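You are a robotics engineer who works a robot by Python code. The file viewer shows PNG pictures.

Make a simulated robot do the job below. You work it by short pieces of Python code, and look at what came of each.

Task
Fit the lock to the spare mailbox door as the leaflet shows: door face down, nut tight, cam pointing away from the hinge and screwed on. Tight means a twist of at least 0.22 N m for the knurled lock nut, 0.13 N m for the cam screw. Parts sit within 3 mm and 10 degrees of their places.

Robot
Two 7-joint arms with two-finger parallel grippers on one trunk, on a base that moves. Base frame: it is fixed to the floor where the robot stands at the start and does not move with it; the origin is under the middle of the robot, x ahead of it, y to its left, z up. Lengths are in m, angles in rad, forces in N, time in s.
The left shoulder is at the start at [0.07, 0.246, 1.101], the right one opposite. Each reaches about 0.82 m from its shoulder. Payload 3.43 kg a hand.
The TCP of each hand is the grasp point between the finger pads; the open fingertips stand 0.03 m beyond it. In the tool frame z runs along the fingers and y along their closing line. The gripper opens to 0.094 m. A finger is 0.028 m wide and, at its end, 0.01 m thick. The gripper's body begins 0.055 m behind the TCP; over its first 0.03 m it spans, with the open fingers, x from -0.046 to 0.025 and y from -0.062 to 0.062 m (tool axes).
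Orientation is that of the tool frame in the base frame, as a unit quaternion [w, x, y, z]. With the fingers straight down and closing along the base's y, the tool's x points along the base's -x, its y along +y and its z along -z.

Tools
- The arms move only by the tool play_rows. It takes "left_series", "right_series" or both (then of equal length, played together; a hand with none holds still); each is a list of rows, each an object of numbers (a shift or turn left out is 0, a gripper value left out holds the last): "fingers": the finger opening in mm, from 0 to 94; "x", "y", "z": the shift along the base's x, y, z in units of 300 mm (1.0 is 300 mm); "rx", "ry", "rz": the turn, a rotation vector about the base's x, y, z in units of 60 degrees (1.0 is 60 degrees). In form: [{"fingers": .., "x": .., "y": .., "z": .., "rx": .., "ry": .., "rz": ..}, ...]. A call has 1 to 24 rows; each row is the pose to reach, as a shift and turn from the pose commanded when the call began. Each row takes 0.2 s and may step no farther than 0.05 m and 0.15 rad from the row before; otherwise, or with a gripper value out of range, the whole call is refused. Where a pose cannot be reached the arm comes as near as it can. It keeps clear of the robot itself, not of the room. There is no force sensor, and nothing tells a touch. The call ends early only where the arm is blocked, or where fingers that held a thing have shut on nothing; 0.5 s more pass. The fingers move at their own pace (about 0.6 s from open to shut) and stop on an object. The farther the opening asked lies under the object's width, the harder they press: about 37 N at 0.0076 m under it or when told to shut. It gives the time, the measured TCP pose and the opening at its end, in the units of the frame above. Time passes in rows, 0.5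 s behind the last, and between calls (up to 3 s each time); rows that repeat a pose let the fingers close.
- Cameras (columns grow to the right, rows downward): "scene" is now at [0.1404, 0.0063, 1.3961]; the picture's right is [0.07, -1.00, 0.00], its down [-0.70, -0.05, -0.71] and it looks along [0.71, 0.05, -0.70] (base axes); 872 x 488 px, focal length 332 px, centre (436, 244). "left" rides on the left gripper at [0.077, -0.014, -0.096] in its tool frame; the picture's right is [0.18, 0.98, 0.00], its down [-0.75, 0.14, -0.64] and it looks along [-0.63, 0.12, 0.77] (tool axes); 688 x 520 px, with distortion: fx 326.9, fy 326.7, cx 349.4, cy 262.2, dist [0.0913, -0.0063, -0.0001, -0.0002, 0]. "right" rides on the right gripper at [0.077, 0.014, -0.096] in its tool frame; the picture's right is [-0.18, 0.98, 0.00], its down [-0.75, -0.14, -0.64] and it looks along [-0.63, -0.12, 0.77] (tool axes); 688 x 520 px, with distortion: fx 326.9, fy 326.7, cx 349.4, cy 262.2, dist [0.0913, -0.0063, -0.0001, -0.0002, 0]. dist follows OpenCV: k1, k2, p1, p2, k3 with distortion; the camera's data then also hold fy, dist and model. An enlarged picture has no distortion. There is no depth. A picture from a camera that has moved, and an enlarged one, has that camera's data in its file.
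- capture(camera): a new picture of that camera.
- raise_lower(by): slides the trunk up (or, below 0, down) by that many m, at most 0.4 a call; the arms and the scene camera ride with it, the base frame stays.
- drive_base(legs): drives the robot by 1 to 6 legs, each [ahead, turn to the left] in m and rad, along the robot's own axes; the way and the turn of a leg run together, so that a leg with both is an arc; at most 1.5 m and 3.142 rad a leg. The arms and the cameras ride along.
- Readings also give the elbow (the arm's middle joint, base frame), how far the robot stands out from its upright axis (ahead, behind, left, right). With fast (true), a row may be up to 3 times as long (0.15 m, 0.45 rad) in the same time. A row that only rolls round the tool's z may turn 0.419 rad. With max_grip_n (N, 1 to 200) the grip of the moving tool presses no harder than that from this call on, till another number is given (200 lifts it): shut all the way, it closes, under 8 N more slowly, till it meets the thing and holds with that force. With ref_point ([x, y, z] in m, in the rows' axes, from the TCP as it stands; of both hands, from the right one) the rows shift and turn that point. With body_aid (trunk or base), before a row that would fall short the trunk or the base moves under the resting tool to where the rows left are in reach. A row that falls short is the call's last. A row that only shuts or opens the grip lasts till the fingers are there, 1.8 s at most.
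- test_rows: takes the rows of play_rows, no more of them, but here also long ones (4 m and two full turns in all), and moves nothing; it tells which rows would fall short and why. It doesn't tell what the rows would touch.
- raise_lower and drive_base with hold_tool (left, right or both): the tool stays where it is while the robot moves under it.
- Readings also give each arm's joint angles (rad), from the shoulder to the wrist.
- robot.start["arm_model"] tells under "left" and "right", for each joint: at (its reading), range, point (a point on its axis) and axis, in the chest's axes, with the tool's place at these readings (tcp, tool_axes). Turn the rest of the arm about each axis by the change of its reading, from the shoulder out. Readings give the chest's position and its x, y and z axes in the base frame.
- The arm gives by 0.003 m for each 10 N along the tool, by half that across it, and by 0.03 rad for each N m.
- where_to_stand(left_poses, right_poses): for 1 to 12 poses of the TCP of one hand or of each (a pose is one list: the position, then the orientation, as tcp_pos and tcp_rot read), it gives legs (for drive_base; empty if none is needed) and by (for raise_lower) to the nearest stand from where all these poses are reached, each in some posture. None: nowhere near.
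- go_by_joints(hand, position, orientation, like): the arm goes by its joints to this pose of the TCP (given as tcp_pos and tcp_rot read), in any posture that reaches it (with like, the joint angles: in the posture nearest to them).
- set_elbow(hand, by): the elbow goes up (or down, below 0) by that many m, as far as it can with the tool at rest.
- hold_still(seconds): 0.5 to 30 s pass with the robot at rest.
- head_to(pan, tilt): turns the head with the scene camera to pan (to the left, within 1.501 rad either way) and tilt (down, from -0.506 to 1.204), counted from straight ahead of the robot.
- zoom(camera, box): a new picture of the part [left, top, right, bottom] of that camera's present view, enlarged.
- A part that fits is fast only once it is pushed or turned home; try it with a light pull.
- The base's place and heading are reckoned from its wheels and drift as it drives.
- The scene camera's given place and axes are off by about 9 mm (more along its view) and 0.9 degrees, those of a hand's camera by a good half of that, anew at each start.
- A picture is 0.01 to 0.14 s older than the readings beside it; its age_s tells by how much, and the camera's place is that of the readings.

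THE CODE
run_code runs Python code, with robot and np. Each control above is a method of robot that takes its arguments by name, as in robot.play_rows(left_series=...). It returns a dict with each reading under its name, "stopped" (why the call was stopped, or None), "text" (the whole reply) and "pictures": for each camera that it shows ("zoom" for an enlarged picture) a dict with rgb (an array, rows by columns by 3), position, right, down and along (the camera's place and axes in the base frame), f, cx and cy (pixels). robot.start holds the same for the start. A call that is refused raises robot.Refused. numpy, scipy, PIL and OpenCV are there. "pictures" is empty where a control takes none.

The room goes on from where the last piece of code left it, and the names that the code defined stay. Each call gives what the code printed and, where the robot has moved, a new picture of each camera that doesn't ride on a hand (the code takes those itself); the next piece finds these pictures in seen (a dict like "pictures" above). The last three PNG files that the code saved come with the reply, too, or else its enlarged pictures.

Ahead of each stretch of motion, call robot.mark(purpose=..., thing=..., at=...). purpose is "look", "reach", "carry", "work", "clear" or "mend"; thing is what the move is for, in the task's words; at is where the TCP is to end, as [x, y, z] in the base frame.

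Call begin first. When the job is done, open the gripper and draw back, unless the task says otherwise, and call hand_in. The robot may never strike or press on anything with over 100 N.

Request:
begin()

```text
The code runs in /workdir/runs/start0.
time_s: 0.0
left_tcp_pos: [0.4723, 0.2946, 1.225]
left_tcp_rot: [0.001, 0.0, 1.0, 0.0]
left_finger_gap: 0.0939
left_joint angles: [2.96, 0.414, 0.309, 1.419, 0.232, -2.032, 0.897]
left_elbow: [0.1449, 0.3536, 1.3595]
right_tcp_pos: [0.3325, -0.1332, 1.2271]
right_tcp_rot: [0.0, 0.001, 1.0, -0.001]
right_finger_gap: 0.094
right_joint angles: [2.96, 0.618, 0.977, 1.848, 0.232, -2.114, 1.679]
right_elbow: [0.1314, -0.3919, 1.3439]
trunk travel left (down, up): [-0.681, 0.159]
robot x, y, heading: [0.0026, 0.0016, 0.002]
stands out: [0.533, 0.272, 0.424, 0.47]
chest position: [-0.0001, -0.0006, 1.1014]
chest axes: [[1.0, 0.0, -0.0001], [0.0, 1.0, 0.0], [0.0001, 0.0, 1.0]]
head pan, tilt: [0.07, 0.782]
at 0 s; pictures: scene
```

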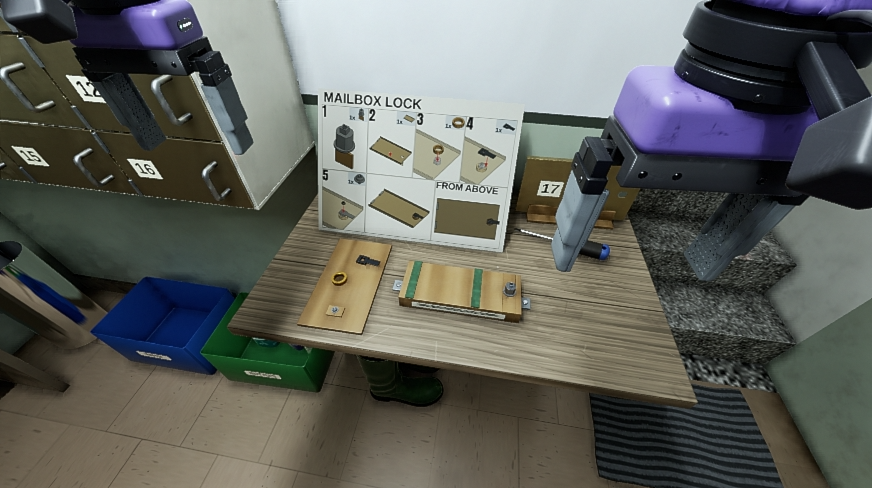

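```python
from PIL import Image
import json
print(robot.start.keys())
print(robot.start['arm_model'])
def sv(p,name):
    Image.fromarray(np.asarray(p['rgb']).astype(np.uint8)).save(name)
z=robot.zoom(camera='scene',box=[310,85,530,255]); sv(z['pictures']['zoom'],'z1.png'); print({k:v for k,v in z['pictures']['zoom'].items() if k!='rgb'}, z['pictures']['zoom']['rgb'].shape)
z=robot.zoom(camera='scene',box=[290,225,545,345]); sv(z['pictures']['zoom'],'z2.png')
z=robot.zoom(camera='scene',box=[500,140,660,280]); sv(z['pictures']['zoom'],'z3.png')
```

```text
dict_keys(['stopped', 'text', 'time_s', 'left_tcp_pos', 'left_tcp_rot', 'left_finger_gap', 'left_joint angles', 'left_elbow', 'right_tcp_pos', 'right_tcp_rot', 'right_finger_gap', 'right_joint angles', 'right_elbow', 'trunk travel left (down, up)', 'robot x, y, heading', 'stands out', 'chest position', 'chest axes', 'head pan, tilt', 'pictures', 'arm_model'])
{'left': {'at': [2.96008, 0.41294, 0.3091, 1.41913, 0.23178, -2.03156, 0.89675], 'range': [[-1.15192, 2.96706], [-0.40143, 2.56563], [-2.56563, 2.56563], [0.03491, 2.51327], [-2.86234, 2.86234], [-2.86234, 2.86234], [-3.00197, 3.00197]], 'point': [[0.0699, 0.177, 0.0001], [0.0699, 0.2462, 0.0001], [0.0842, 0.2811, 0.0783], [0.1462, 0.3542, 0.2594], [0.2509, 0.3442, 0.2951], [0.4721, 0.2953, 0.3145], [0.4722, 0.2953, 0.2595]], 'axis': [[0.0, -1.0, 0.0], [-0.9836, 0.0, 0.1804], [-0.1652, -0.4013, -0.9009], [0.2303, 0.8725, -0.4309], [-0.9729, 0.2148, -0.085], [-0.6771, -0.5406, 0.4993], [-0.0017, 0.0005, 1.0]], 'slides': [False, False, False, False, False, False, False], 'tcp': [0.4725, 0.2953, 0.1245], 'tool_axes': [[-1.0, -0.0006, -0.0017], [-0.0006, 1.0, -0.0005], [0.0017, -0.0005, -1.0]]}, 'right': {'at': [2.96008, 0.6175, 0.97721, 1.84761, 0.23213, -2.11342, 1.67866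], 'range': [[-1.15192, 2.96706], [-0.40143, 2.56563], [-2.56563, 2.56563], [0.03491, 2.51327], [-2.86234, 2.86234], [-2.86234, 2.86234], [-3.00197, 3.00197]], 'point': [[0.0699, -0.1771, 0.0001], [0.0699, -0.2463, 0.0001], [0.0827, -0.2966, 0.0697], [0.1314, -0.3939, 0.2433], [0.202, -0.3184, 0.2839], [0.3321, -0.1346, 0.3153], [0.3322, -0.1346, 0.2603]], 'axis': [[0.0, -1.0, 0.0], [0.9836, 0.0, -0.1804], [0.1471, -0.5791, 0.8019], [-0.7569, 0.456, 0.4681], [0.5723, 0.8084, 0.1379], [0.8612, 0.0942, -0.4995], [0.0008, 0.0006, -1.0]], 'slides': [False, False, False, False, False, False, False], 'tcp': [0.3323, -0.1345, 0.1253], 'tool_axes': [[-1.0, -0.0008, -0.0007], [-0.0008, 1.0, 0.0006], [0.0008, 0.0006, -1.0]]}}
{'position': array([0.1404, 0.0063, 1.3961]), 'right': array([ 0.0694, -0.9976,  0.    ]), 'down': array([-0.7033, -0.0489, -0.7092]), 'along': array([ 0.7075,  0.0492, -0.705 ]), 'f': 953.4, 'cx': 481.9, 'cy': 456.4, 'age_s': 0.026} (488, 872, 3)
at 0 s; pictures: z1.png, z2.png, z3.png
```

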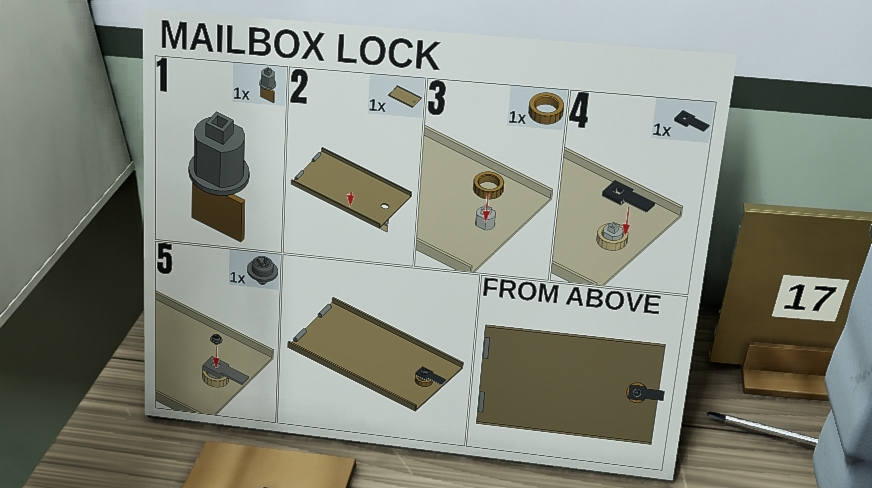

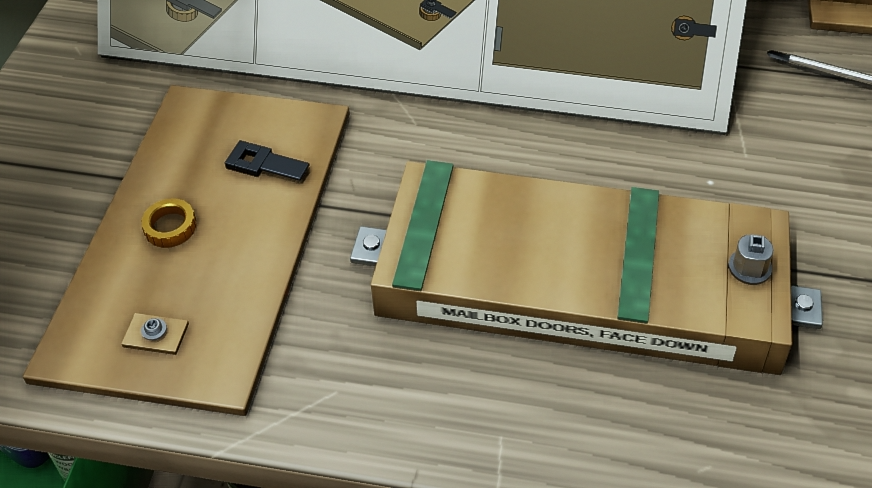

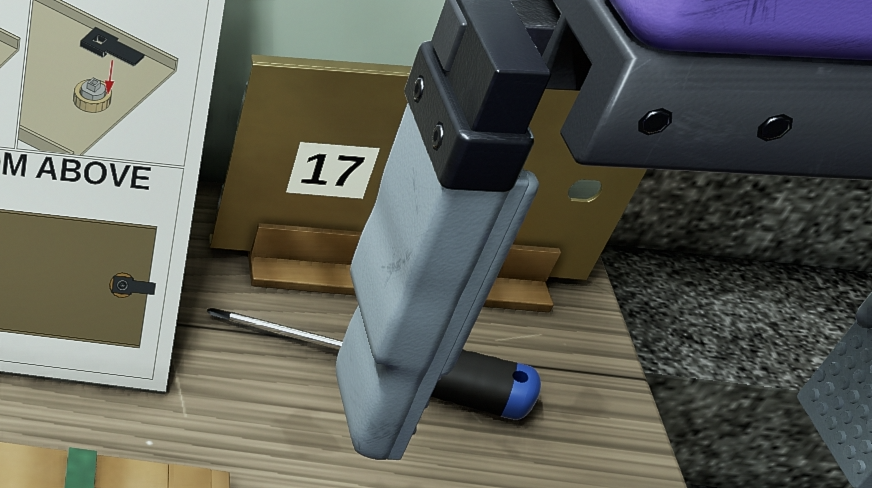

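```python
def zz(cam,box,name):
    z=robot.zoom(camera=cam,box=box); p=z['pictures']['zoom']; sv(p,name); return p
a=zz('scene',[315,100,425,180],'z1.png')
b=zz('scene',[410,108,520,185],'z2.png')
c=zz('scene',[315,168,435,240],'z3.png')
```

```text
at 0 s; pictures: z1.png, z2.png, z3.png
```

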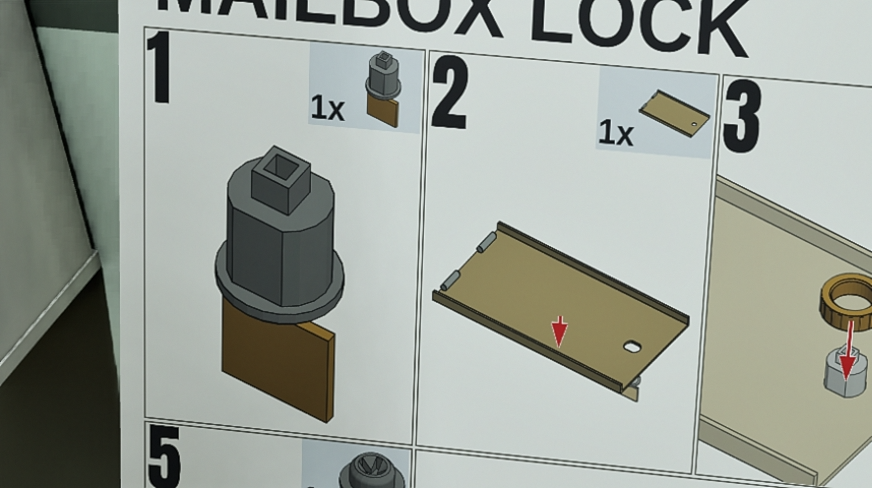

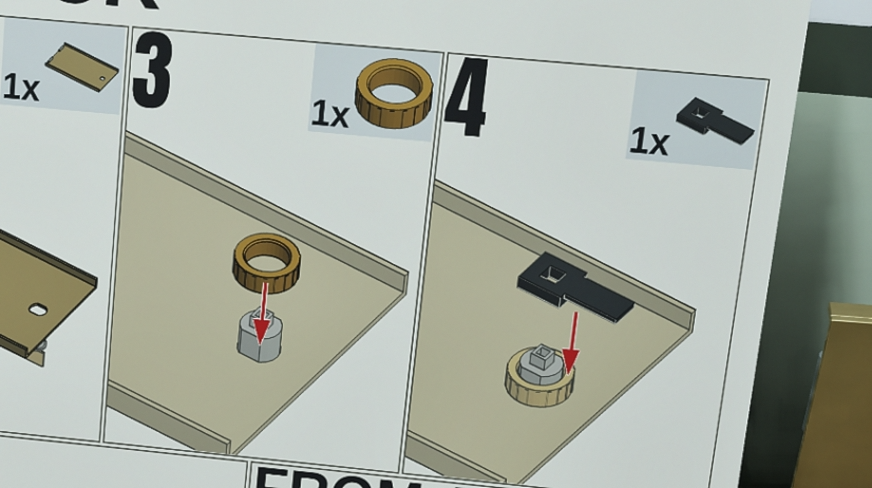

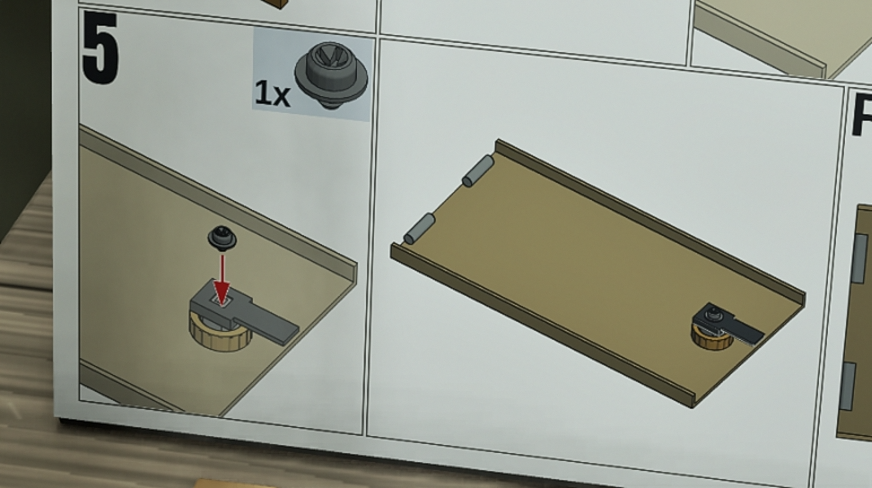

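```python
a=zz('scene',[425,178,510,245],'z1.png')
b=zz('scene',[480,268,540,310],'z2.png')
c=zz('scene',[315,248,390,322],'z3.png')
```

```text
at 0 s; pictures: z1.png, z2.png, z3.png
```

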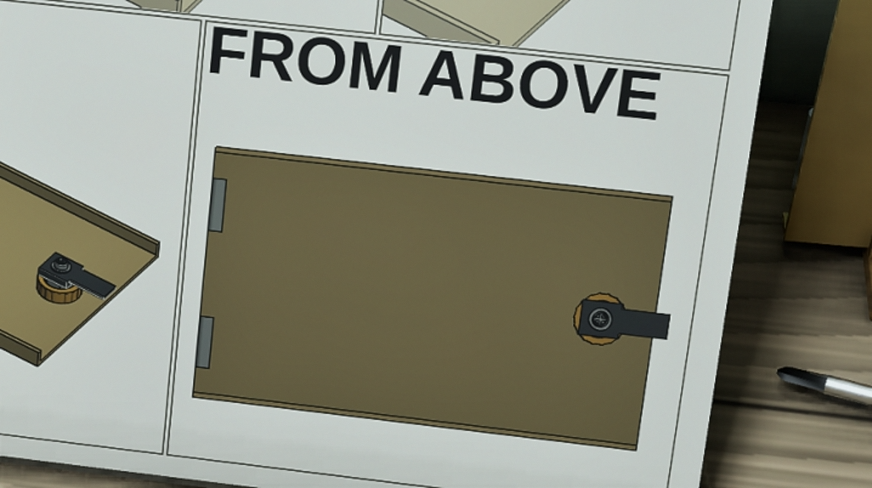

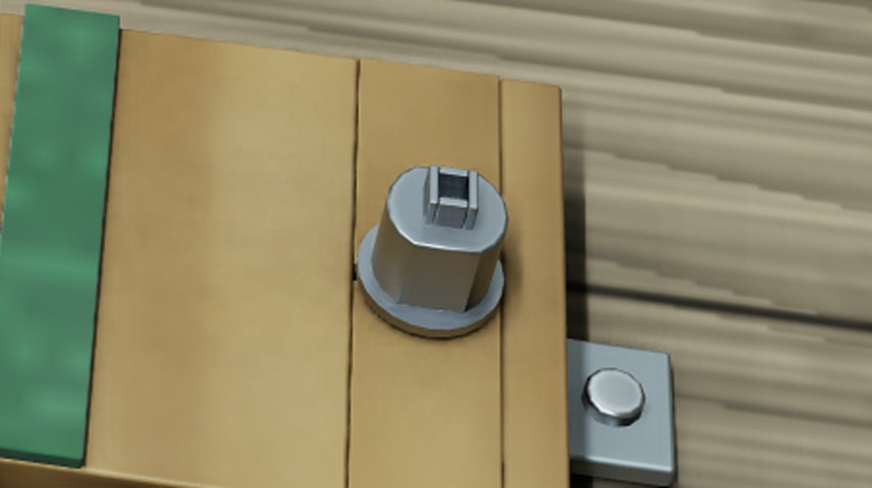

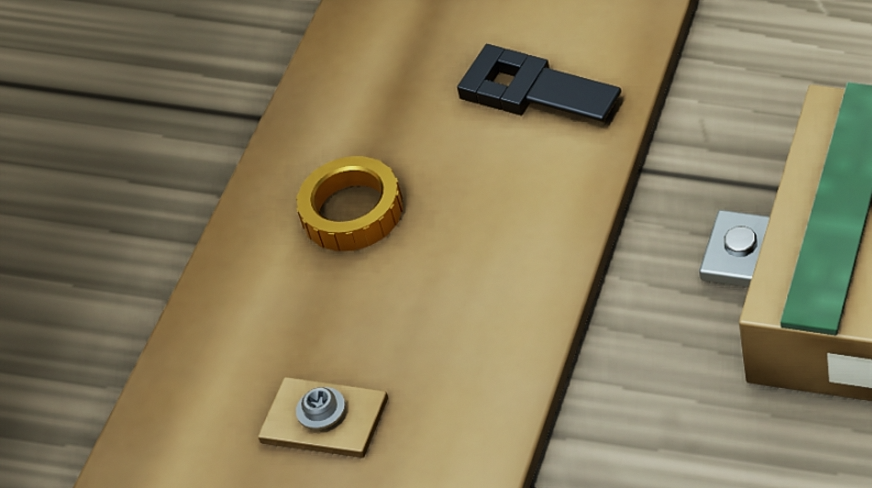

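```python
L0=robot.capture(camera='left')['pictures']['left']; sv(L0,'l.png')
R0=robot.capture(camera='right')['pictures']['right']; sv(R0,'r.png')
S0=robot.capture(camera='scene')['pictures']['scene']
for p in (L0,R0,S0): print({k:v for k,v in p.items() if k!='rgb'})
```

```text
{'position': array([0.3966, 0.281 , 1.3234]), 'right': array([-1.838e-01,  9.830e-01, -3.000e-04]), 'down': array([0.753 , 0.141 , 0.6428]), 'along': array([ 0.6319,  0.118 , -0.766 ]), 'f': 326.9, 'cx': 349.4, 'cy': 262.2, 'fy': 326.7, 'dist': array([ 0.0913, -0.0063, -0.0001, -0.0002,  0.    ]), 'model': 'radial', 'age_s': 0.016}
{'position': array([ 0.256 , -0.1202,  1.3222]), 'right': array([ 0.1832,  0.9831, -0.0011]), 'down': array([ 0.7539, -0.1397,  0.6419]), 'along': array([ 0.631 , -0.1185, -0.7667]), 'f': 326.9, 'cx': 349.4, 'cy': 262.2, 'fy': 326.7, 'dist': array([ 0.0913, -0.0063, -0.0001, -0.0002,  0.    ]), 'model': 'radial', 'age_s': 0.042}
{'position': array([0.1404, 0.0063, 1.3961]), 'right': array([ 0.0694, -0.9976,  0.    ]), 'down': array([-0.7033, -0.0489, -0.7092]), 'along': array([ 0.7075,  0.0492, -0.705 ]), 'f': 332.1, 'cx': 436.0, 'cy': 244.0, 'age_s': 0.026}
at 0 s; pictures: l.png, r.png
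```

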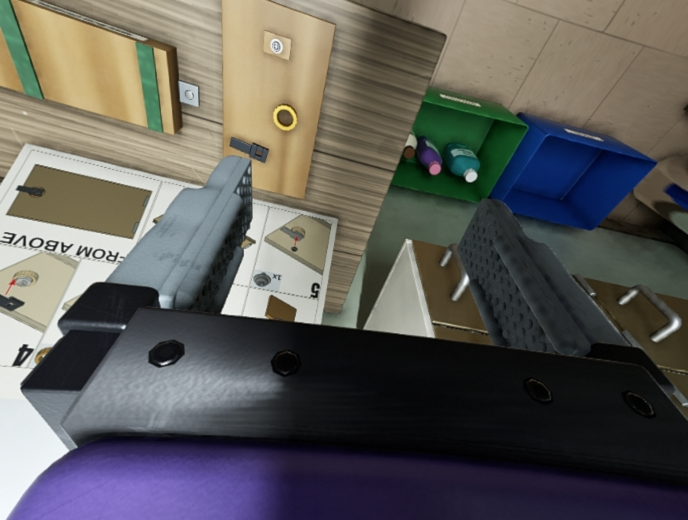

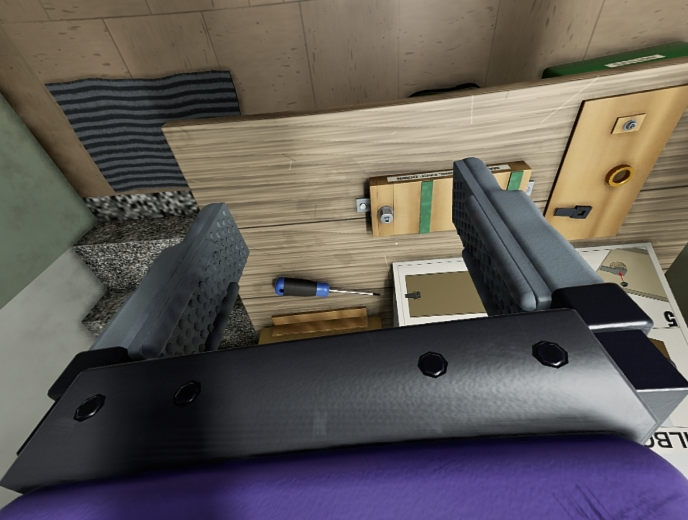

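```python
import cv2
from scipy.spatial.transform import Rotation as Rot
from scipy.optimize import least_squares
def ray(p,u,v):
    if 'dist' in p and p.get('dist') is not None:
        K=np.array([[p['f'],0,p['cx']],[0,p.get('fy',p['f']),p['cy']],[0,0,1]])
        x,y=cv2.undistortPoints(np.array([[[u,v]]],float),K,np.array(p['dist'],float))[0,0]
    else:
        x=(u-p['cx'])/p['f']; y=(v-p['cy'])/p.get('fy',p['f'])
    d=np.array(p['along'])+x*np.array(p['right'])+y*np.array(p['down'])
    return np.array(p['position'],float), d/np.linalg.norm(d)
def proj(p,X):
    X=np.atleast_2d(np.array(X,float))-p['position']
    x=X@p['right']/(X@p['along']); y=X@p['down']/(X@p['along'])
    if 'dist' in p and p.get('dist') is not None:
        k1,k2,p1,p2,k3=p['dist']; r2=x*x+y*y; s=1+k1*r2+k2*r2*r2
        x,y=x*s+2*p1*x*y+p2*(r2+2*x*x), y*s+p1*(r2+2*y*y)+2*p2*x*y
    return np.squeeze(np.stack([p['cx']+p['f']*x,p['cy']+p.get('fy',p['f'])*y],1))
def onz(p,u,v,z):
    o,d=ray(p,u,v); return o+d*(z-o[2])/d[2]
def tri(obs):
    A=np.zeros((3,3));b=np.zeros(3);rs=[]
    for p,u,v in obs:
        o,d=ray(p,u,v); M=np.eye(3)-np.outer(d,d); A+=M;b+=M@o; rs.append((o,M))
    X=np.linalg.solve(A,b)
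    return X,[round(float(np.linalg.norm(M@(X-o))),4) for o,M in rs]
np.set_printoptions(precision=4,suppress=True,linewidth=160)
print('nut',tri([(S0,339.5,277),(L0,285,117),(R0,620,175)]))
print('screw',tri([(S0,335,309),(L0,276,46),(R0,632,125)]))
print('cam',tri([(S0,363,259),(L0,259,152),(R0,580,212)]))
print('lock',tri([(S0,511.5,284),(R0,386,217)]))
print('tablecorner',tri([(S0,696,402),(R0,162,124)]))
print('tablecornerL',tri([(S0,228,326),(L0,446,35)]))
print('tip',tri([(S0,515,229.5),(R0,379,294)]))
Rz1=zz('right',[350,160,470,250],'z1.png')
Rz2=zz('right',[250,255,400,350],'z2.png')
Lz1=zz('left',[170,20,340,180],'z3.png')
print({k:v for k,v in Rz1.items() if k!='rgb'},Rz1['rgb'].shape)
```

```text
nut (array([0.5466, 0.2233, 0.8712]), [0.0112, 0.003, 0.0093])
screw (array([0.4729, 0.2109, 0.8731]), [0.0089, 0.0025, 0.0076])
cam (array([0.6022, 0.189 , 0.8672]), [0.0108, 0.0039, 0.0085])
lock (array([ 0.5331, -0.1115,  0.9004]), [0.007, 0.007])
tablecorner (array([ 0.3599, -0.3896,  0.8559]), [0.0045, 0.0045])
tablecornerL (array([0.426 , 0.3922, 0.8832]), [0.0002, 0.0002])
tip (array([ 0.7598, -0.1487,  0.8366]), [0.005, 0.005])
{'position': array([ 0.256 , -0.1202,  1.3222]), 'right': array([ 0.1832,  0.9831, -0.0011]), 'down': array([ 0.7539, -0.1397,  0.6419]), 'along': array([ 0.631 , -0.1185, -0.7667]), 'f': 1888.4, 'cx': -2.2, 'cy': 585.7, 'age_s': 0.042} (516, 688, 3)
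at 0 s; pictures: z1.png, z2.png, z3.png
```

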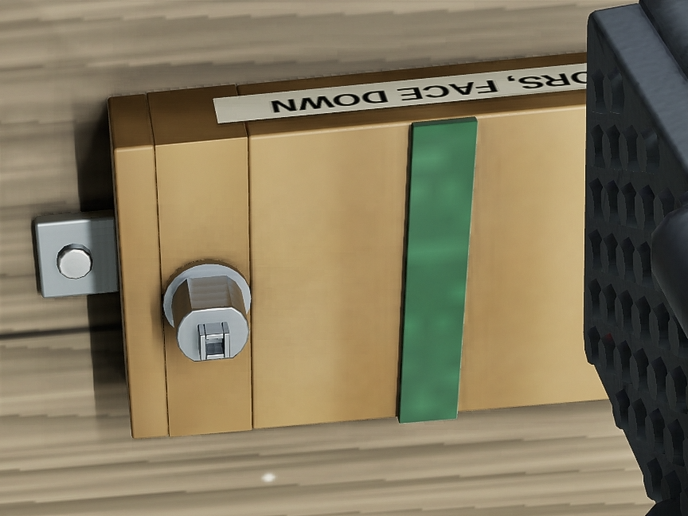

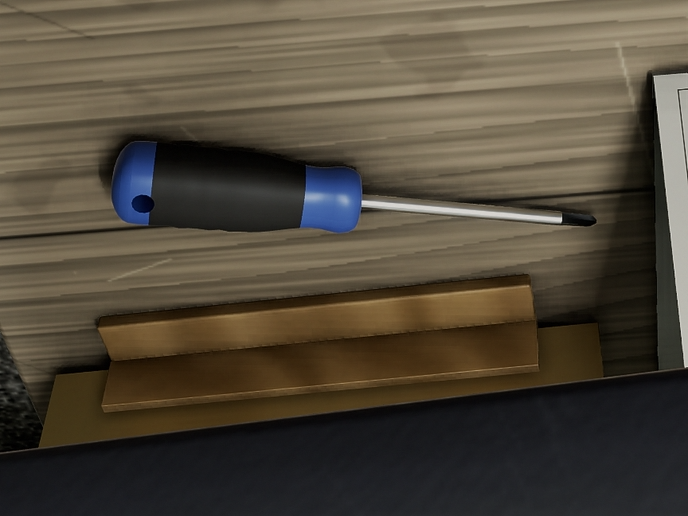

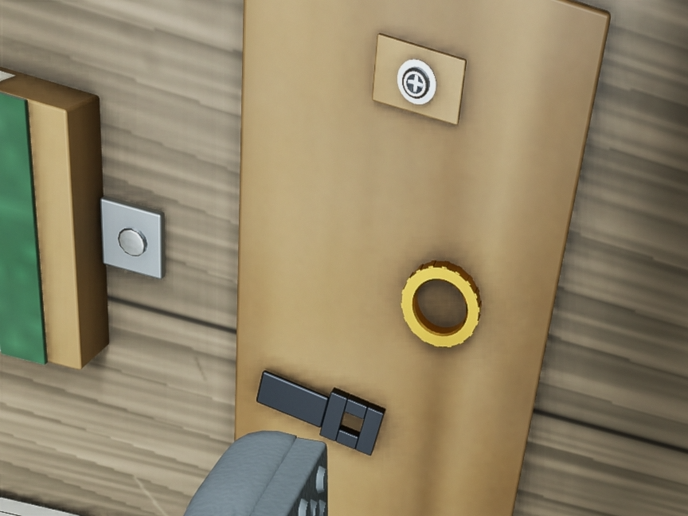

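```python
import time
print(repr(robot.start['left_tcp_pos']),repr(robot.start['left_tcp_rot']),repr(robot.start['left_joint angles']))
print([float(x) for x in R0['position']],[float(x) for x in R0['right']])
def mosaic(cam,box,s):
    """undistorted pinhole mosaic of 'box' at magnification s"""
    W,H=(872,488) if cam=='scene' else (688,520)
    tw,th=W/s,H/s
    nx=max(1,int(np.ceil((box[2]-box[0]-tw)/(tw*0.92)))+1); ny=max(1,int(np.ceil((box[3]-box[1]-th)/(th*0.92)))+1)
    tiles=[]
    for y in (np.linspace(box[1],box[3]-th,ny) if ny>1 else [np.clip((box[1]+box[3]-th)/2,0,H-th)]):
        for x in (np.linspace(box[0],box[2]-tw,nx) if nx>1 else [np.clip((box[0]+box[2]-tw)/2,0,W-tw)]):
            b=[max(0,int(round(x))),max(0,int(round(y))),min(W,int(round(x+tw))),min(H,int(round(y+th)))]
            tiles.append(robot.zoom(camera=cam,box=b)['pictures']['zoom'])
    f=float(np.median([t['f'] for t in tiles]))
    x0=min(-t['cx']/t['f'] for t in tiles); x1=max((t['rgb'].shape[1]-t['cx'])/t['f'] for t in tiles)
    y0=min(-t['cy']/t['f'] for t in tiles); y1=max((t['rgb'].shape[0]-t['cy'])/t['f'] for t in tiles)
    cx,cy=-x0*f,-y0*f; w,h=int((x1-x0)*f),int((y1-y0)*f)
    out=np.zeros((h,w,3),np.uint8)
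    for t in tiles:
        k=f/t['f']; M=np.array([[k,0,cx-k*t['cx']],[0,k,cy-k*t['cy']]])
        im=cv2.warpAffine(np.asarray(t['rgb'],np.uint8),M,(w,h),flags=cv2.INTER_CUBIC,borderMode=cv2.BORDER_REPLICATE)
        m=cv2.warpAffine(np.ones(t['rgb'].shape[:2],np.uint8),M,(w,h),flags=cv2.INTER_NEAREST)>0
        out[m]=im[m]
    p={k:np.array(tiles[0][k],float) for k in ('position','right','down','along')}
    p.update(f=f,cx=cx,cy=cy,rgb=out,cam=cam)
    return p
t=time.time()
MS0=mosaic('scene',[220,85,710,410],4); print(time.time()-t,MS0['rgb'].shape,MS0['f'])
MR0=mosaic('right',[0,0,688,440],3); print(time.time()-t,MR0['rgb'].shape,MR0['f'])
ML0=mosaic('left',[0,0,688,440],3); print(time.time()-t,ML0['rgb'].shape,ML0['f'])
sv(MS0,'ms0.png');sv(MR0,'mr0.png');sv(ML0,'ml0.png')
```

```text
[0.4723, 0.2946, 1.225] [0.001, 0.0, 1.0, 0.0] [2.96, 0.414, 0.309, 1.419, 0.232, -2.032, 0.897]
[0.256, -0.1202, 1.3222] [0.1832, 0.9831, -0.0011]
6.279093980789185 (1300, 1959, 3) 1328.5
15.241848945617676 (1302, 2018, 3) 1003.5
29.678568124771118 (1302, 2018, 3) 1003.5
at 0 s; pictures: ms0.png
```

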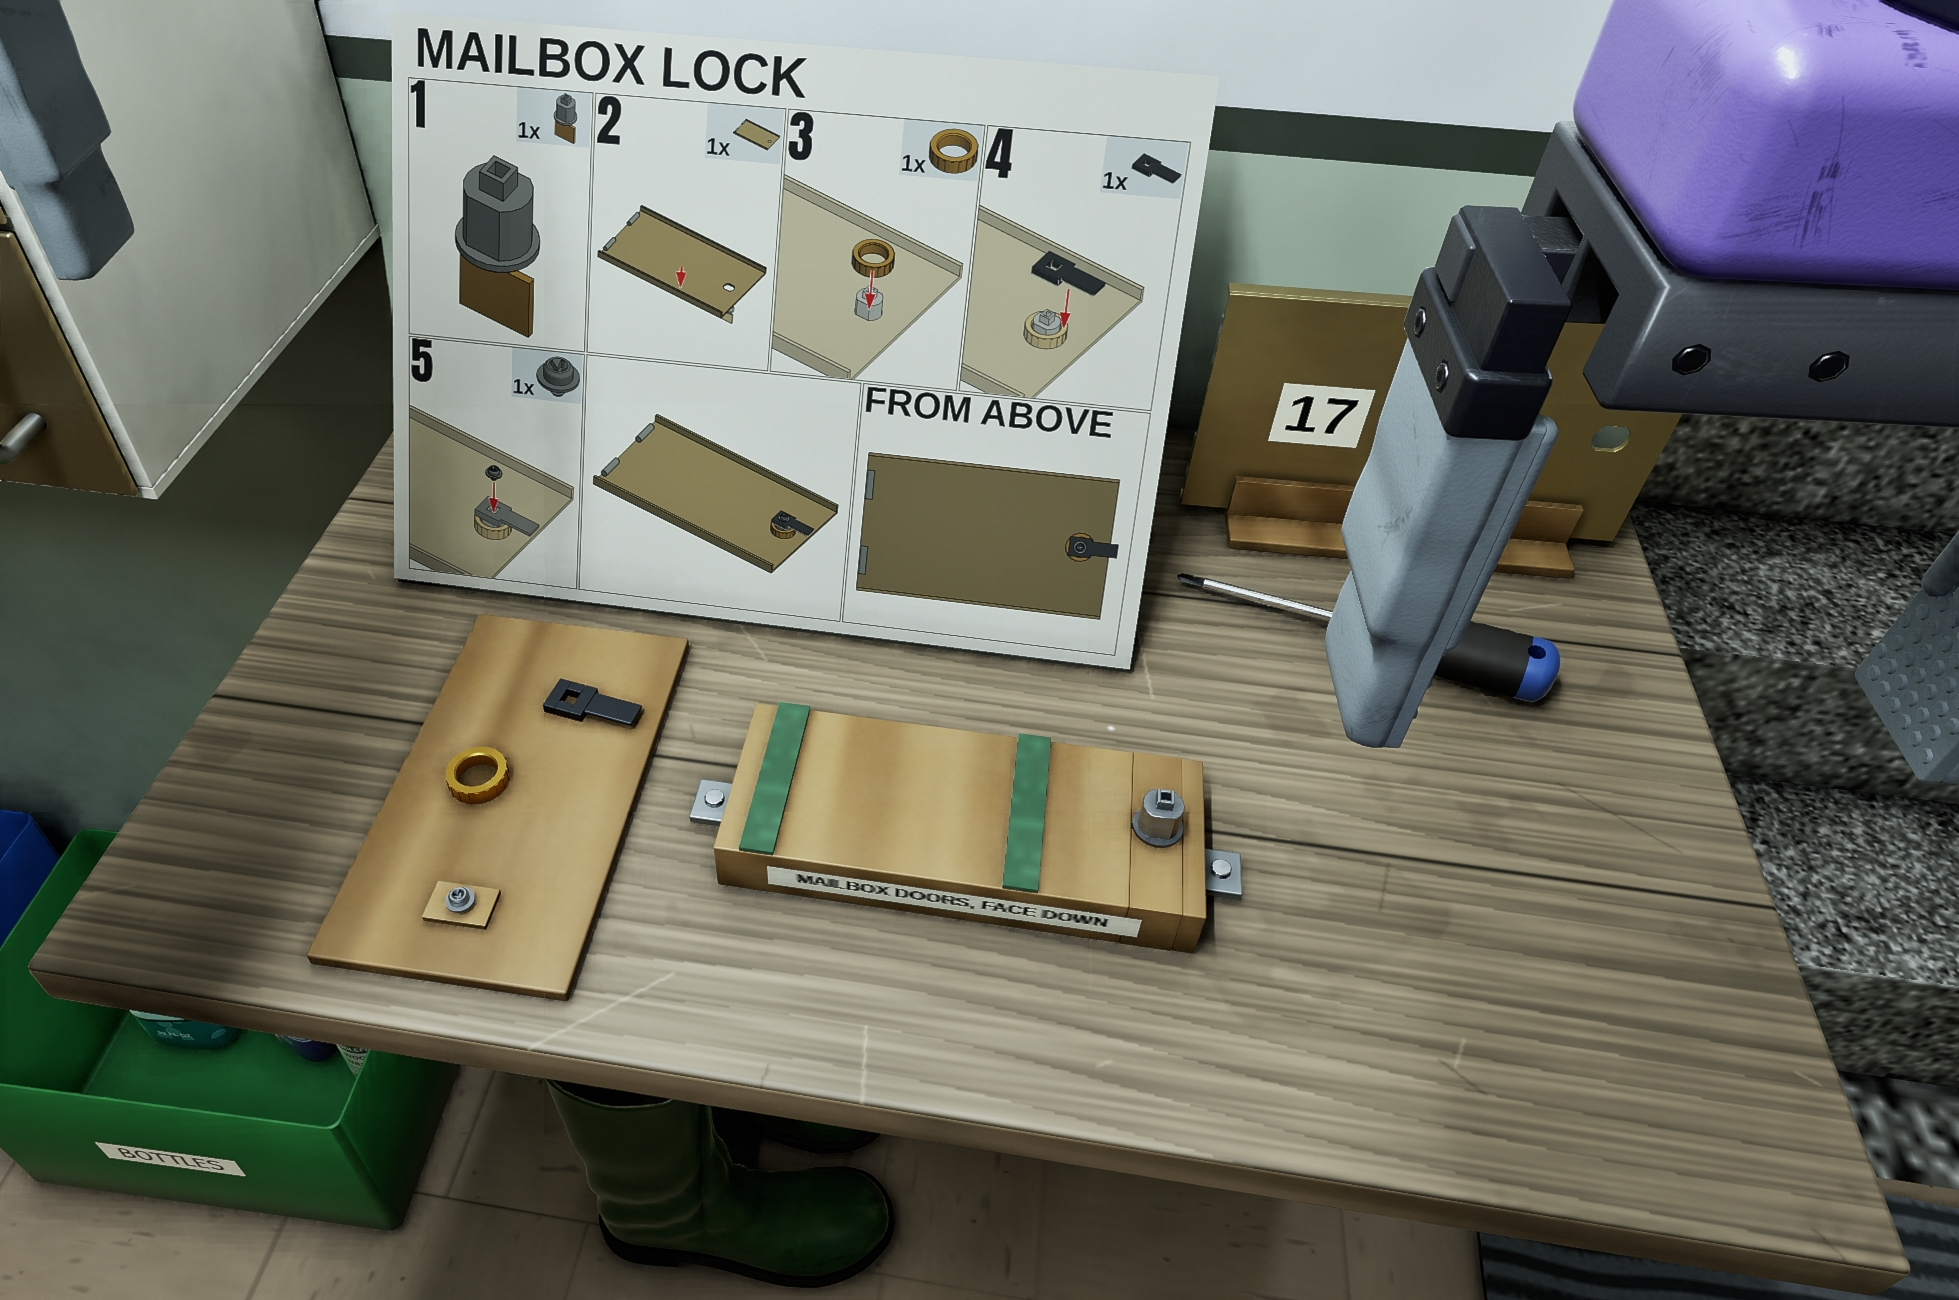

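View /workdir/runs/start0/mr0.png

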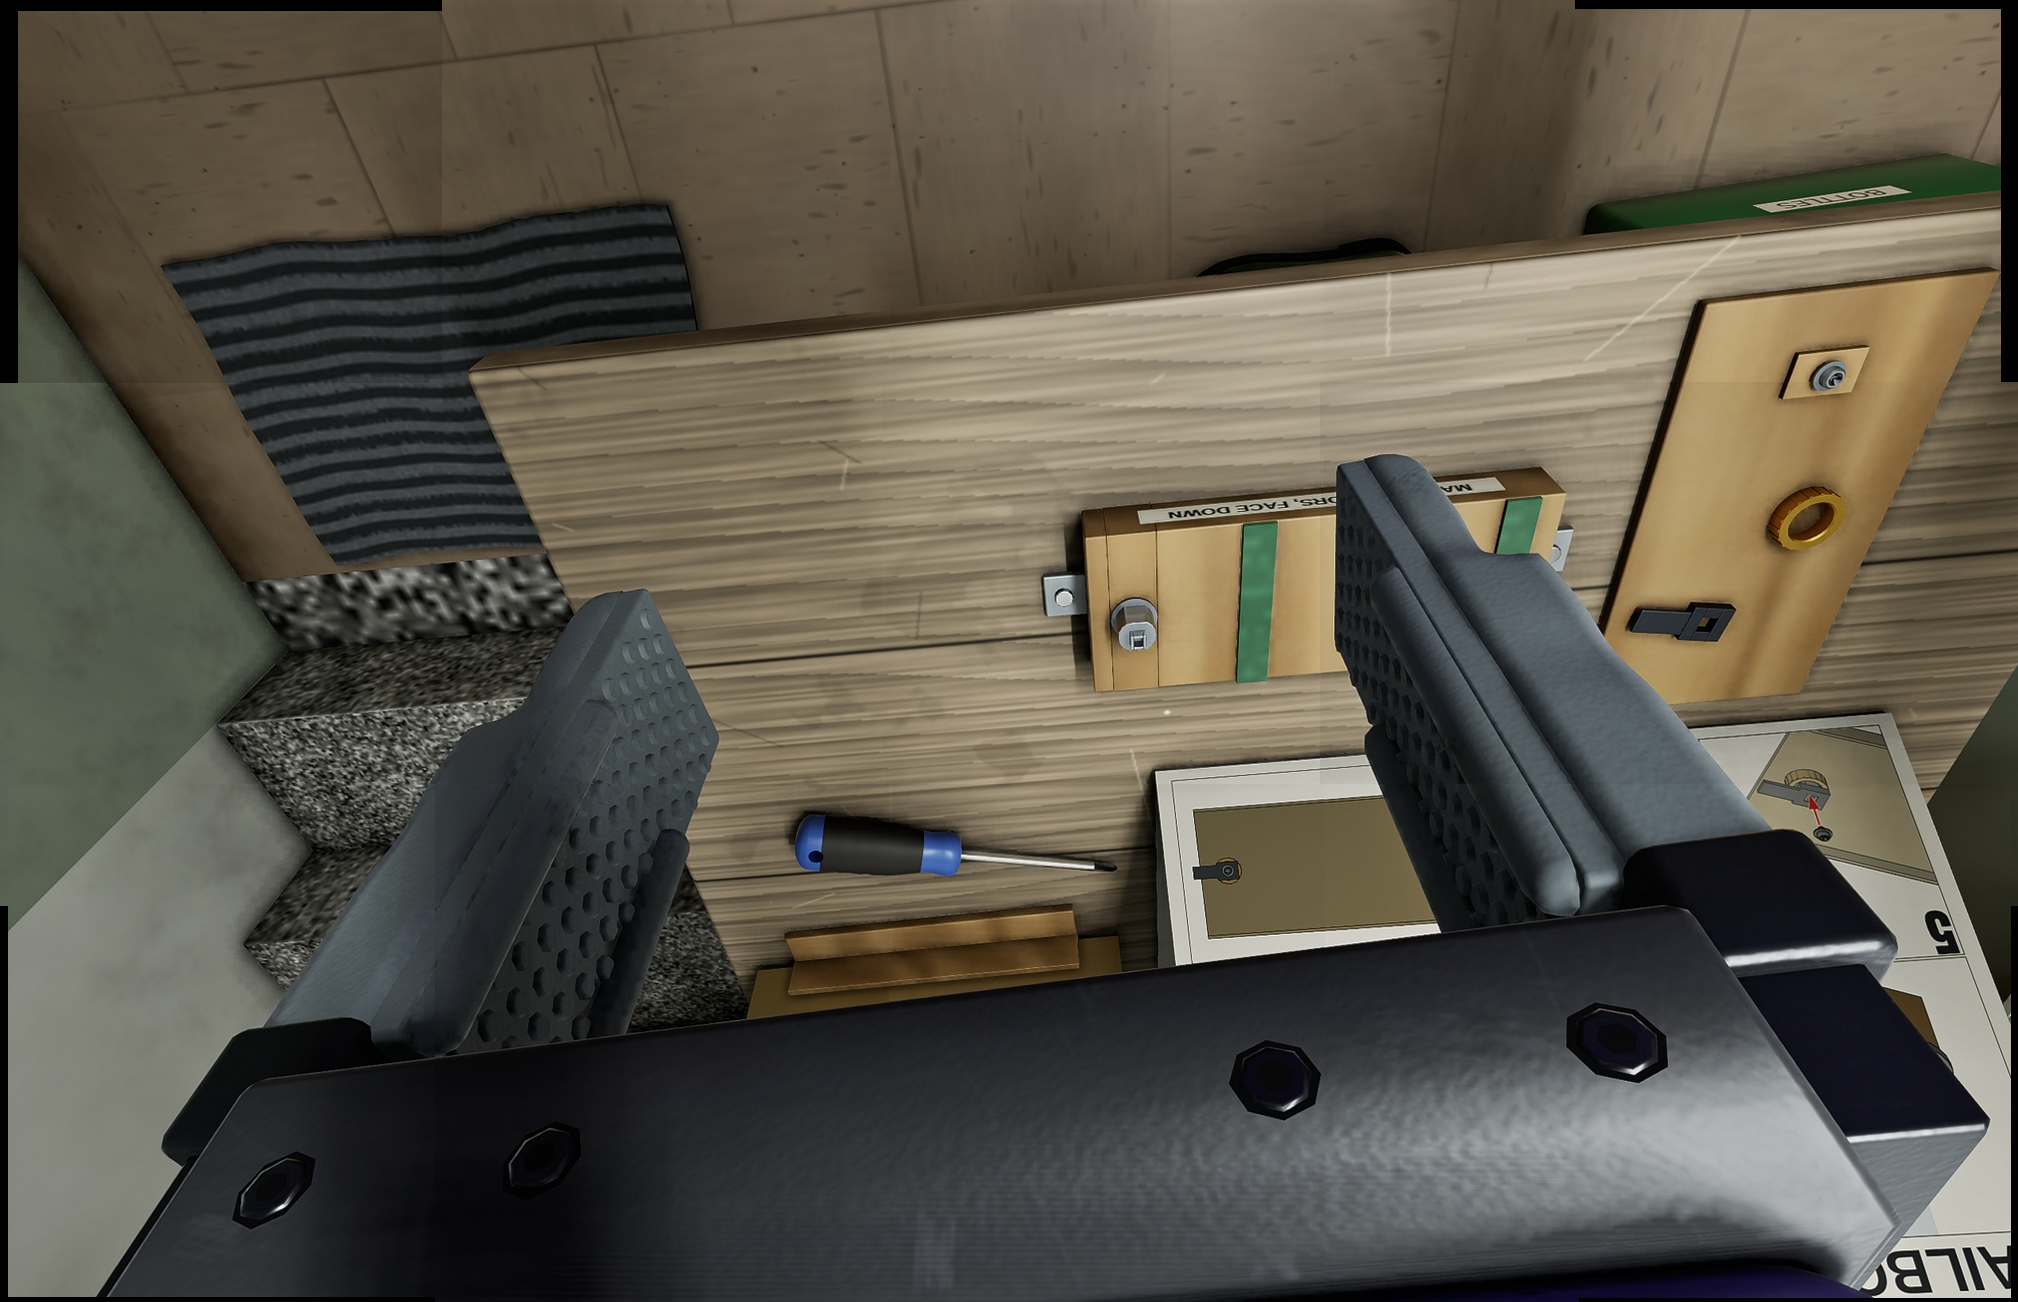

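View /workdir/runs/start0/ml0.png

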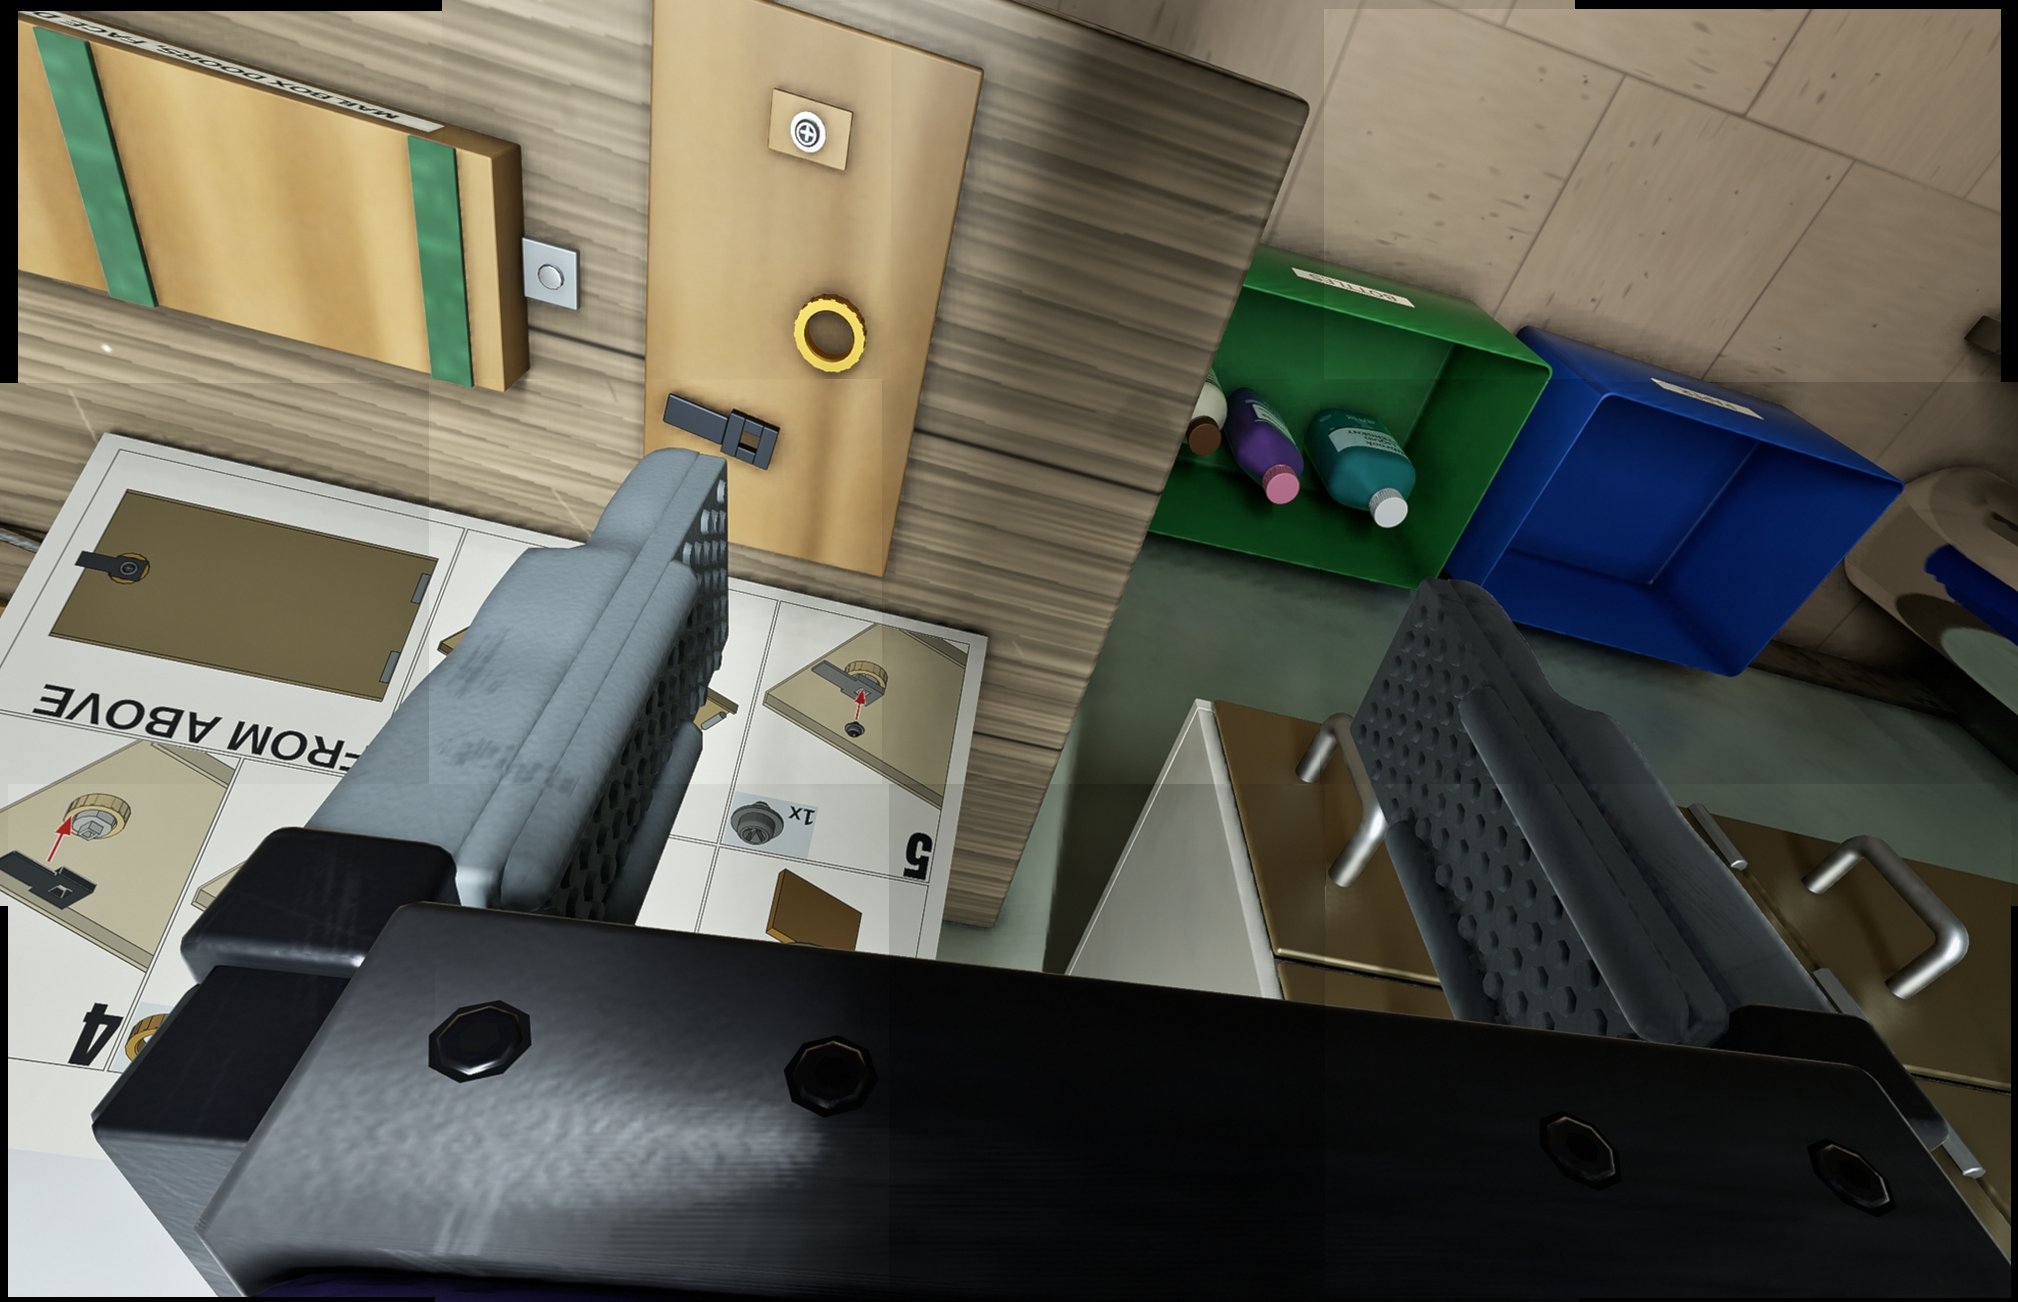

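```python
def q2R(q): return Rot.from_quat([q[1],q[2],q[3],q[0]]).as_matrix()
def R2q(R):
    q=Rot.from_matrix(R).as_quat(); return [float(q[3]),float(q[0]),float(q[1]),float(q[2])]
def rv(v): return Rot.from_rotvec(v).as_matrix()
def camR(p):
    M=np.stack([p['right'],p['down'],p['along']],1); U,_,V=np.linalg.svd(M); return U@V
st=robot.start
for h,p in (('left',L0),('right',R0)):
    Rt=q2R(st[h+'_tcp_rot']); print(h,Rt.T@(p['position']-st[h+'_tcp_pos'])); print((Rt.T@camR(p)).T)
P={
'dot':dict(S=(1111,728),R=(1167,712),L=(106.5,348)),
'boltL':dict(S=(714,797),L=(551,276.5)),
'boltR':dict(S=(1221,868),R=(1064,598)),
'screw':dict(S=(458.5,894),R=(1834,378),L=(807,132)),
'nut':dict(S=(476,769),R=(1811,521.5),L=(829.5,337)),
'cam':dict(S=(570,695),R=(1710,625),L=(750,441)),
'f1nl':dict(S=(739.5,848),L=(456,149),R=(1542,499)),
'f1nr':dict(S=(773.5,851),L=(409,137),R=(1508,502)),
'f1fl':dict(S=(779,703),L=(472,387)),
'f1fr':dict(S=(810,706),L=(432,376)),
'f2nl':dict(S=(1003,885),L=(87,42),R=(1277,523)),
'f2nr':dict(S=(1038,889),L=(34,28),R=(1243,526)),
'f2fl':dict(S=(1019.5,734),L=(156,306),R=(1267,681)),
'f2fr':dict(S=(1051,737),L=(111,295),R=(1237,683)),
'jnl':dict(S=(714,848),L=(491,157),R=(1566,494)),
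'jfl':dict(S=(757,703),L=(504,391)),
'jnr':dict(S=(1205,917),R=(1086,538)),
'jfr':dict(S=(1203,762),R=(1095,691)),
'tjl':dict(S=(717,883),L=(520,146),R=(1543,467)),
'tjr':dict(S=(1196,952),R=(1083,511)),
'tnr':dict(S=(1909,1272),R=(469,372)),
'tnl':dict(S=(28,966),L=(1309,101)),
'bnl':dict(S=(308,957),R=(1998,270),L=(982,71)),
'bnr':dict(S=(567,993),R=(1703,302)),
'bfl':dict(S=(480,615),R=(1801,693),L=(884,577)),
'lf1':dict(S=(1080,547),R=(1228,871),L=(128,568)),
'lf2':dict(S=(1130,668),R=(1155,771),L=(105,433)),
'lf3':dict(S=(395,578),R=(1890,713),L=(987,636)),
'lf4':dict(S=(494,512),R=(1811,796),L=(862,690)),
'lf5':dict(S=(1065,328),L=(70,816)),
'sdtip':dict(S=(1178,576),R=(1117,868)),
'sdhole':dict(S=(1537,652),R=(815,857)),
'rackl':dict(S=(1228,547),R=(1072,905)),
'rackr':dict(S=(1572,577),R=(785,932)),
'racktl':dict(S=(1237,479),R=(1078,966)),
'racktr':dict(S=(1582,507),R=(789,991)),
'doorbl':dict(S=(1182,503),R=(1118,936)),
'doorbr':dict(S=(1615,540),R=(757,970)),
'lock':dict(S=(1166,796),R=(1138,644)),
}
views={'S':MS0,'R':MR0,'L':ML0}
fing={'R':[((1,-1),(645,590)),((-1,-1),(719,737)),((1,1),(1338,465)),((-1,1),(1336,648))],
      'L':[((1,-1),(727,459)),((-1,-1),(728,640)),((1,1),(1424,579)),((-1,1),(1351,729))]}
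groups=[['dot','tjl','tjr','tnr','tnl','rackl','rackr'],['f1nl','f1nr','f1fl','f1fr','f2nl','f2nr','f2fl','f2fr'],['jnl','jfl','jnr','jfr'],['bnl','bnr','bfl']]
names=list(P)
def corr(p,c):
    R=camR(p); R2=R@rv(c[3:6]); q=dict(p); q['position']=p['position']+R@c[:3]; q['right'],q['down'],q['along']=R2.T; return q
X0=np.array([tri([(views[k],*uv) for k,uv in P[n].items()])[0] for n in names])
def res(x,det=False):
    C={k:x[6*i:6*i+6] for i,k in enumerate('SRL')}; fw,fz,fy=x[18:21]; X=x[21:].reshape(-1,3); r=[]
    V={k:corr(views[k],C[k]) for k in C}
    for n,Xi in zip(names,X):
        for k,uv in P[n].items(): r+=list((proj(V[k],Xi)-uv)/1.2)
    for g in groups:
        zs=np.array([X[names.index(n),2] for n in g]); r+=list((zs-zs.mean())/0.0005)
    for k,h in (('R','right'),('L','left')):
        Rt=q2R(st[h+'_tcp_rot'])
        for (a,b),uv in fing[k]:
            e=proj(V[k],st[h+'_tcp_pos']+Rt@np.array([a*fw,b*fy,fz]))-uv; r+=list(e/6)
            if det: print(k,e)
    r+=[(fw-0.014)/0.002,(fz-0.03)/0.001,(fy-0.047)/0.001]
    for k in C:
        s=1 if k=='S' else 0.55
        r+=list(C[k][:3]/(0.006*s))+list(C[k][3:]/(0.01*s))
    return np.array(r)
sol=least_squares(res,np.r_[np.zeros(18),0.014,0.03,0.047,X0.ravel()],loss='soft_l1',f_scale=2)
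x=sol.x; res(x,True); print(sol.cost,len(sol.fun)); print(x[:18].reshape(3,6),x[18:21])
CAL={'scene':x[0:6].copy(),'right':x[6:12].copy(),'left':x[12:18].copy()}
W0=dict(zip(names,x[21:].reshape(-1,3)))
for n in names: print(n,W0[n])
```

```text
left [ 0.0755 -0.0136 -0.0986]
[[ 0.1838  0.983  -0.0001]
 [-0.7542  0.141  -0.6413]
 [-0.6304  0.118   0.7673]]
right [ 0.0765  0.0127 -0.0951]
[[-0.1812  0.9834 -0.0008]
 [-0.7542 -0.1395 -0.6417]
 [-0.6312 -0.1157  0.767 ]]
R [ 1.802  -1.7256]
R [1.0805 2.4336]
R [0.1969 2.7322]
R [-0.8201 -3.8293]
L [ 0.1312 -0.3283]
L [-0.0463 -1.4195]
L [-0.1703 -0.4104]
L [-3.2507  3.5755]
25.245201025509086 251
[[ 0.0018 -0.0017  0.0102 -0.0106  0.0055 -0.0134]
 [ 0.0043  0.0013 -0.0005 -0.002   0.0029  0.0043]
 [-0.0069 -0.0001  0.0031  0.0017 -0.0015  0.0021]] [0.0139 0.0298 0.0482]
dot [ 0.6114 -0.0967  0.8631]
boltL [0.5438 0.1016 0.8695]
boltR [ 0.5233 -0.1428  0.8685]
screw [0.4714 0.2055 0.8799]
nut [0.544  0.2182 0.8782]
cam [0.5967 0.1849 0.8772]
f1nl [0.4978 0.0815 0.8942]
f1nr [0.4967 0.0659 0.8946]
f1fl [0.5861 0.0737 0.8945]
f1fr [0.5847 0.0581 0.8946]
f2nl [ 0.4874 -0.0378  0.8944]
f2nr [ 0.4862 -0.0535  0.8947]
f2fl [ 0.576  -0.0454  0.8945]
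f2fr [ 0.5745 -0.061   0.8948]
jnl [0.4986 0.093  0.8916]
jfl [0.587  0.0853 0.8917]
jnr [ 0.4799 -0.1262  0.8917]
jfr [ 0.5681 -0.1344  0.8917]
tjl [0.4986 0.0934 0.8635]
tjr [ 0.4797 -0.127   0.8634]
tnr [ 0.3621 -0.3865  0.8633]
tnl [0.4292 0.3907 0.8634]
bnl [0.4417 0.2669 0.8684]
bnr [0.4325 0.1485 0.8686]
bfl [0.6593 0.2511 0.8688]
lf1 [ 0.6845 -0.0758  0.9229]
lf2 [ 0.6505 -0.1084  0.8678]
lf3 [0.686  0.3079 0.8669]
lf4 [0.7031 0.248  0.9069]
lf5 [ 0.7433 -0.0581  1.0186]
sdtip [ 0.7257 -0.1407  0.8692]
sdhole [ 0.6594 -0.3185  0.8907]
rackl [ 0.761  -0.175   0.8633]
rackr [ 0.7516 -0.3744  0.8633]
racktl [ 0.7875 -0.1767  0.8941]
racktr [ 0.774  -0.3733  0.8975]
doorbl [ 0.788  -0.1481  0.8727]
doorbr [ 0.7721 -0.4     0.8764]
lock [ 0.5275 -0.1092  0.9149]
at 0 s; pictures: none, as the robot has not moved
```

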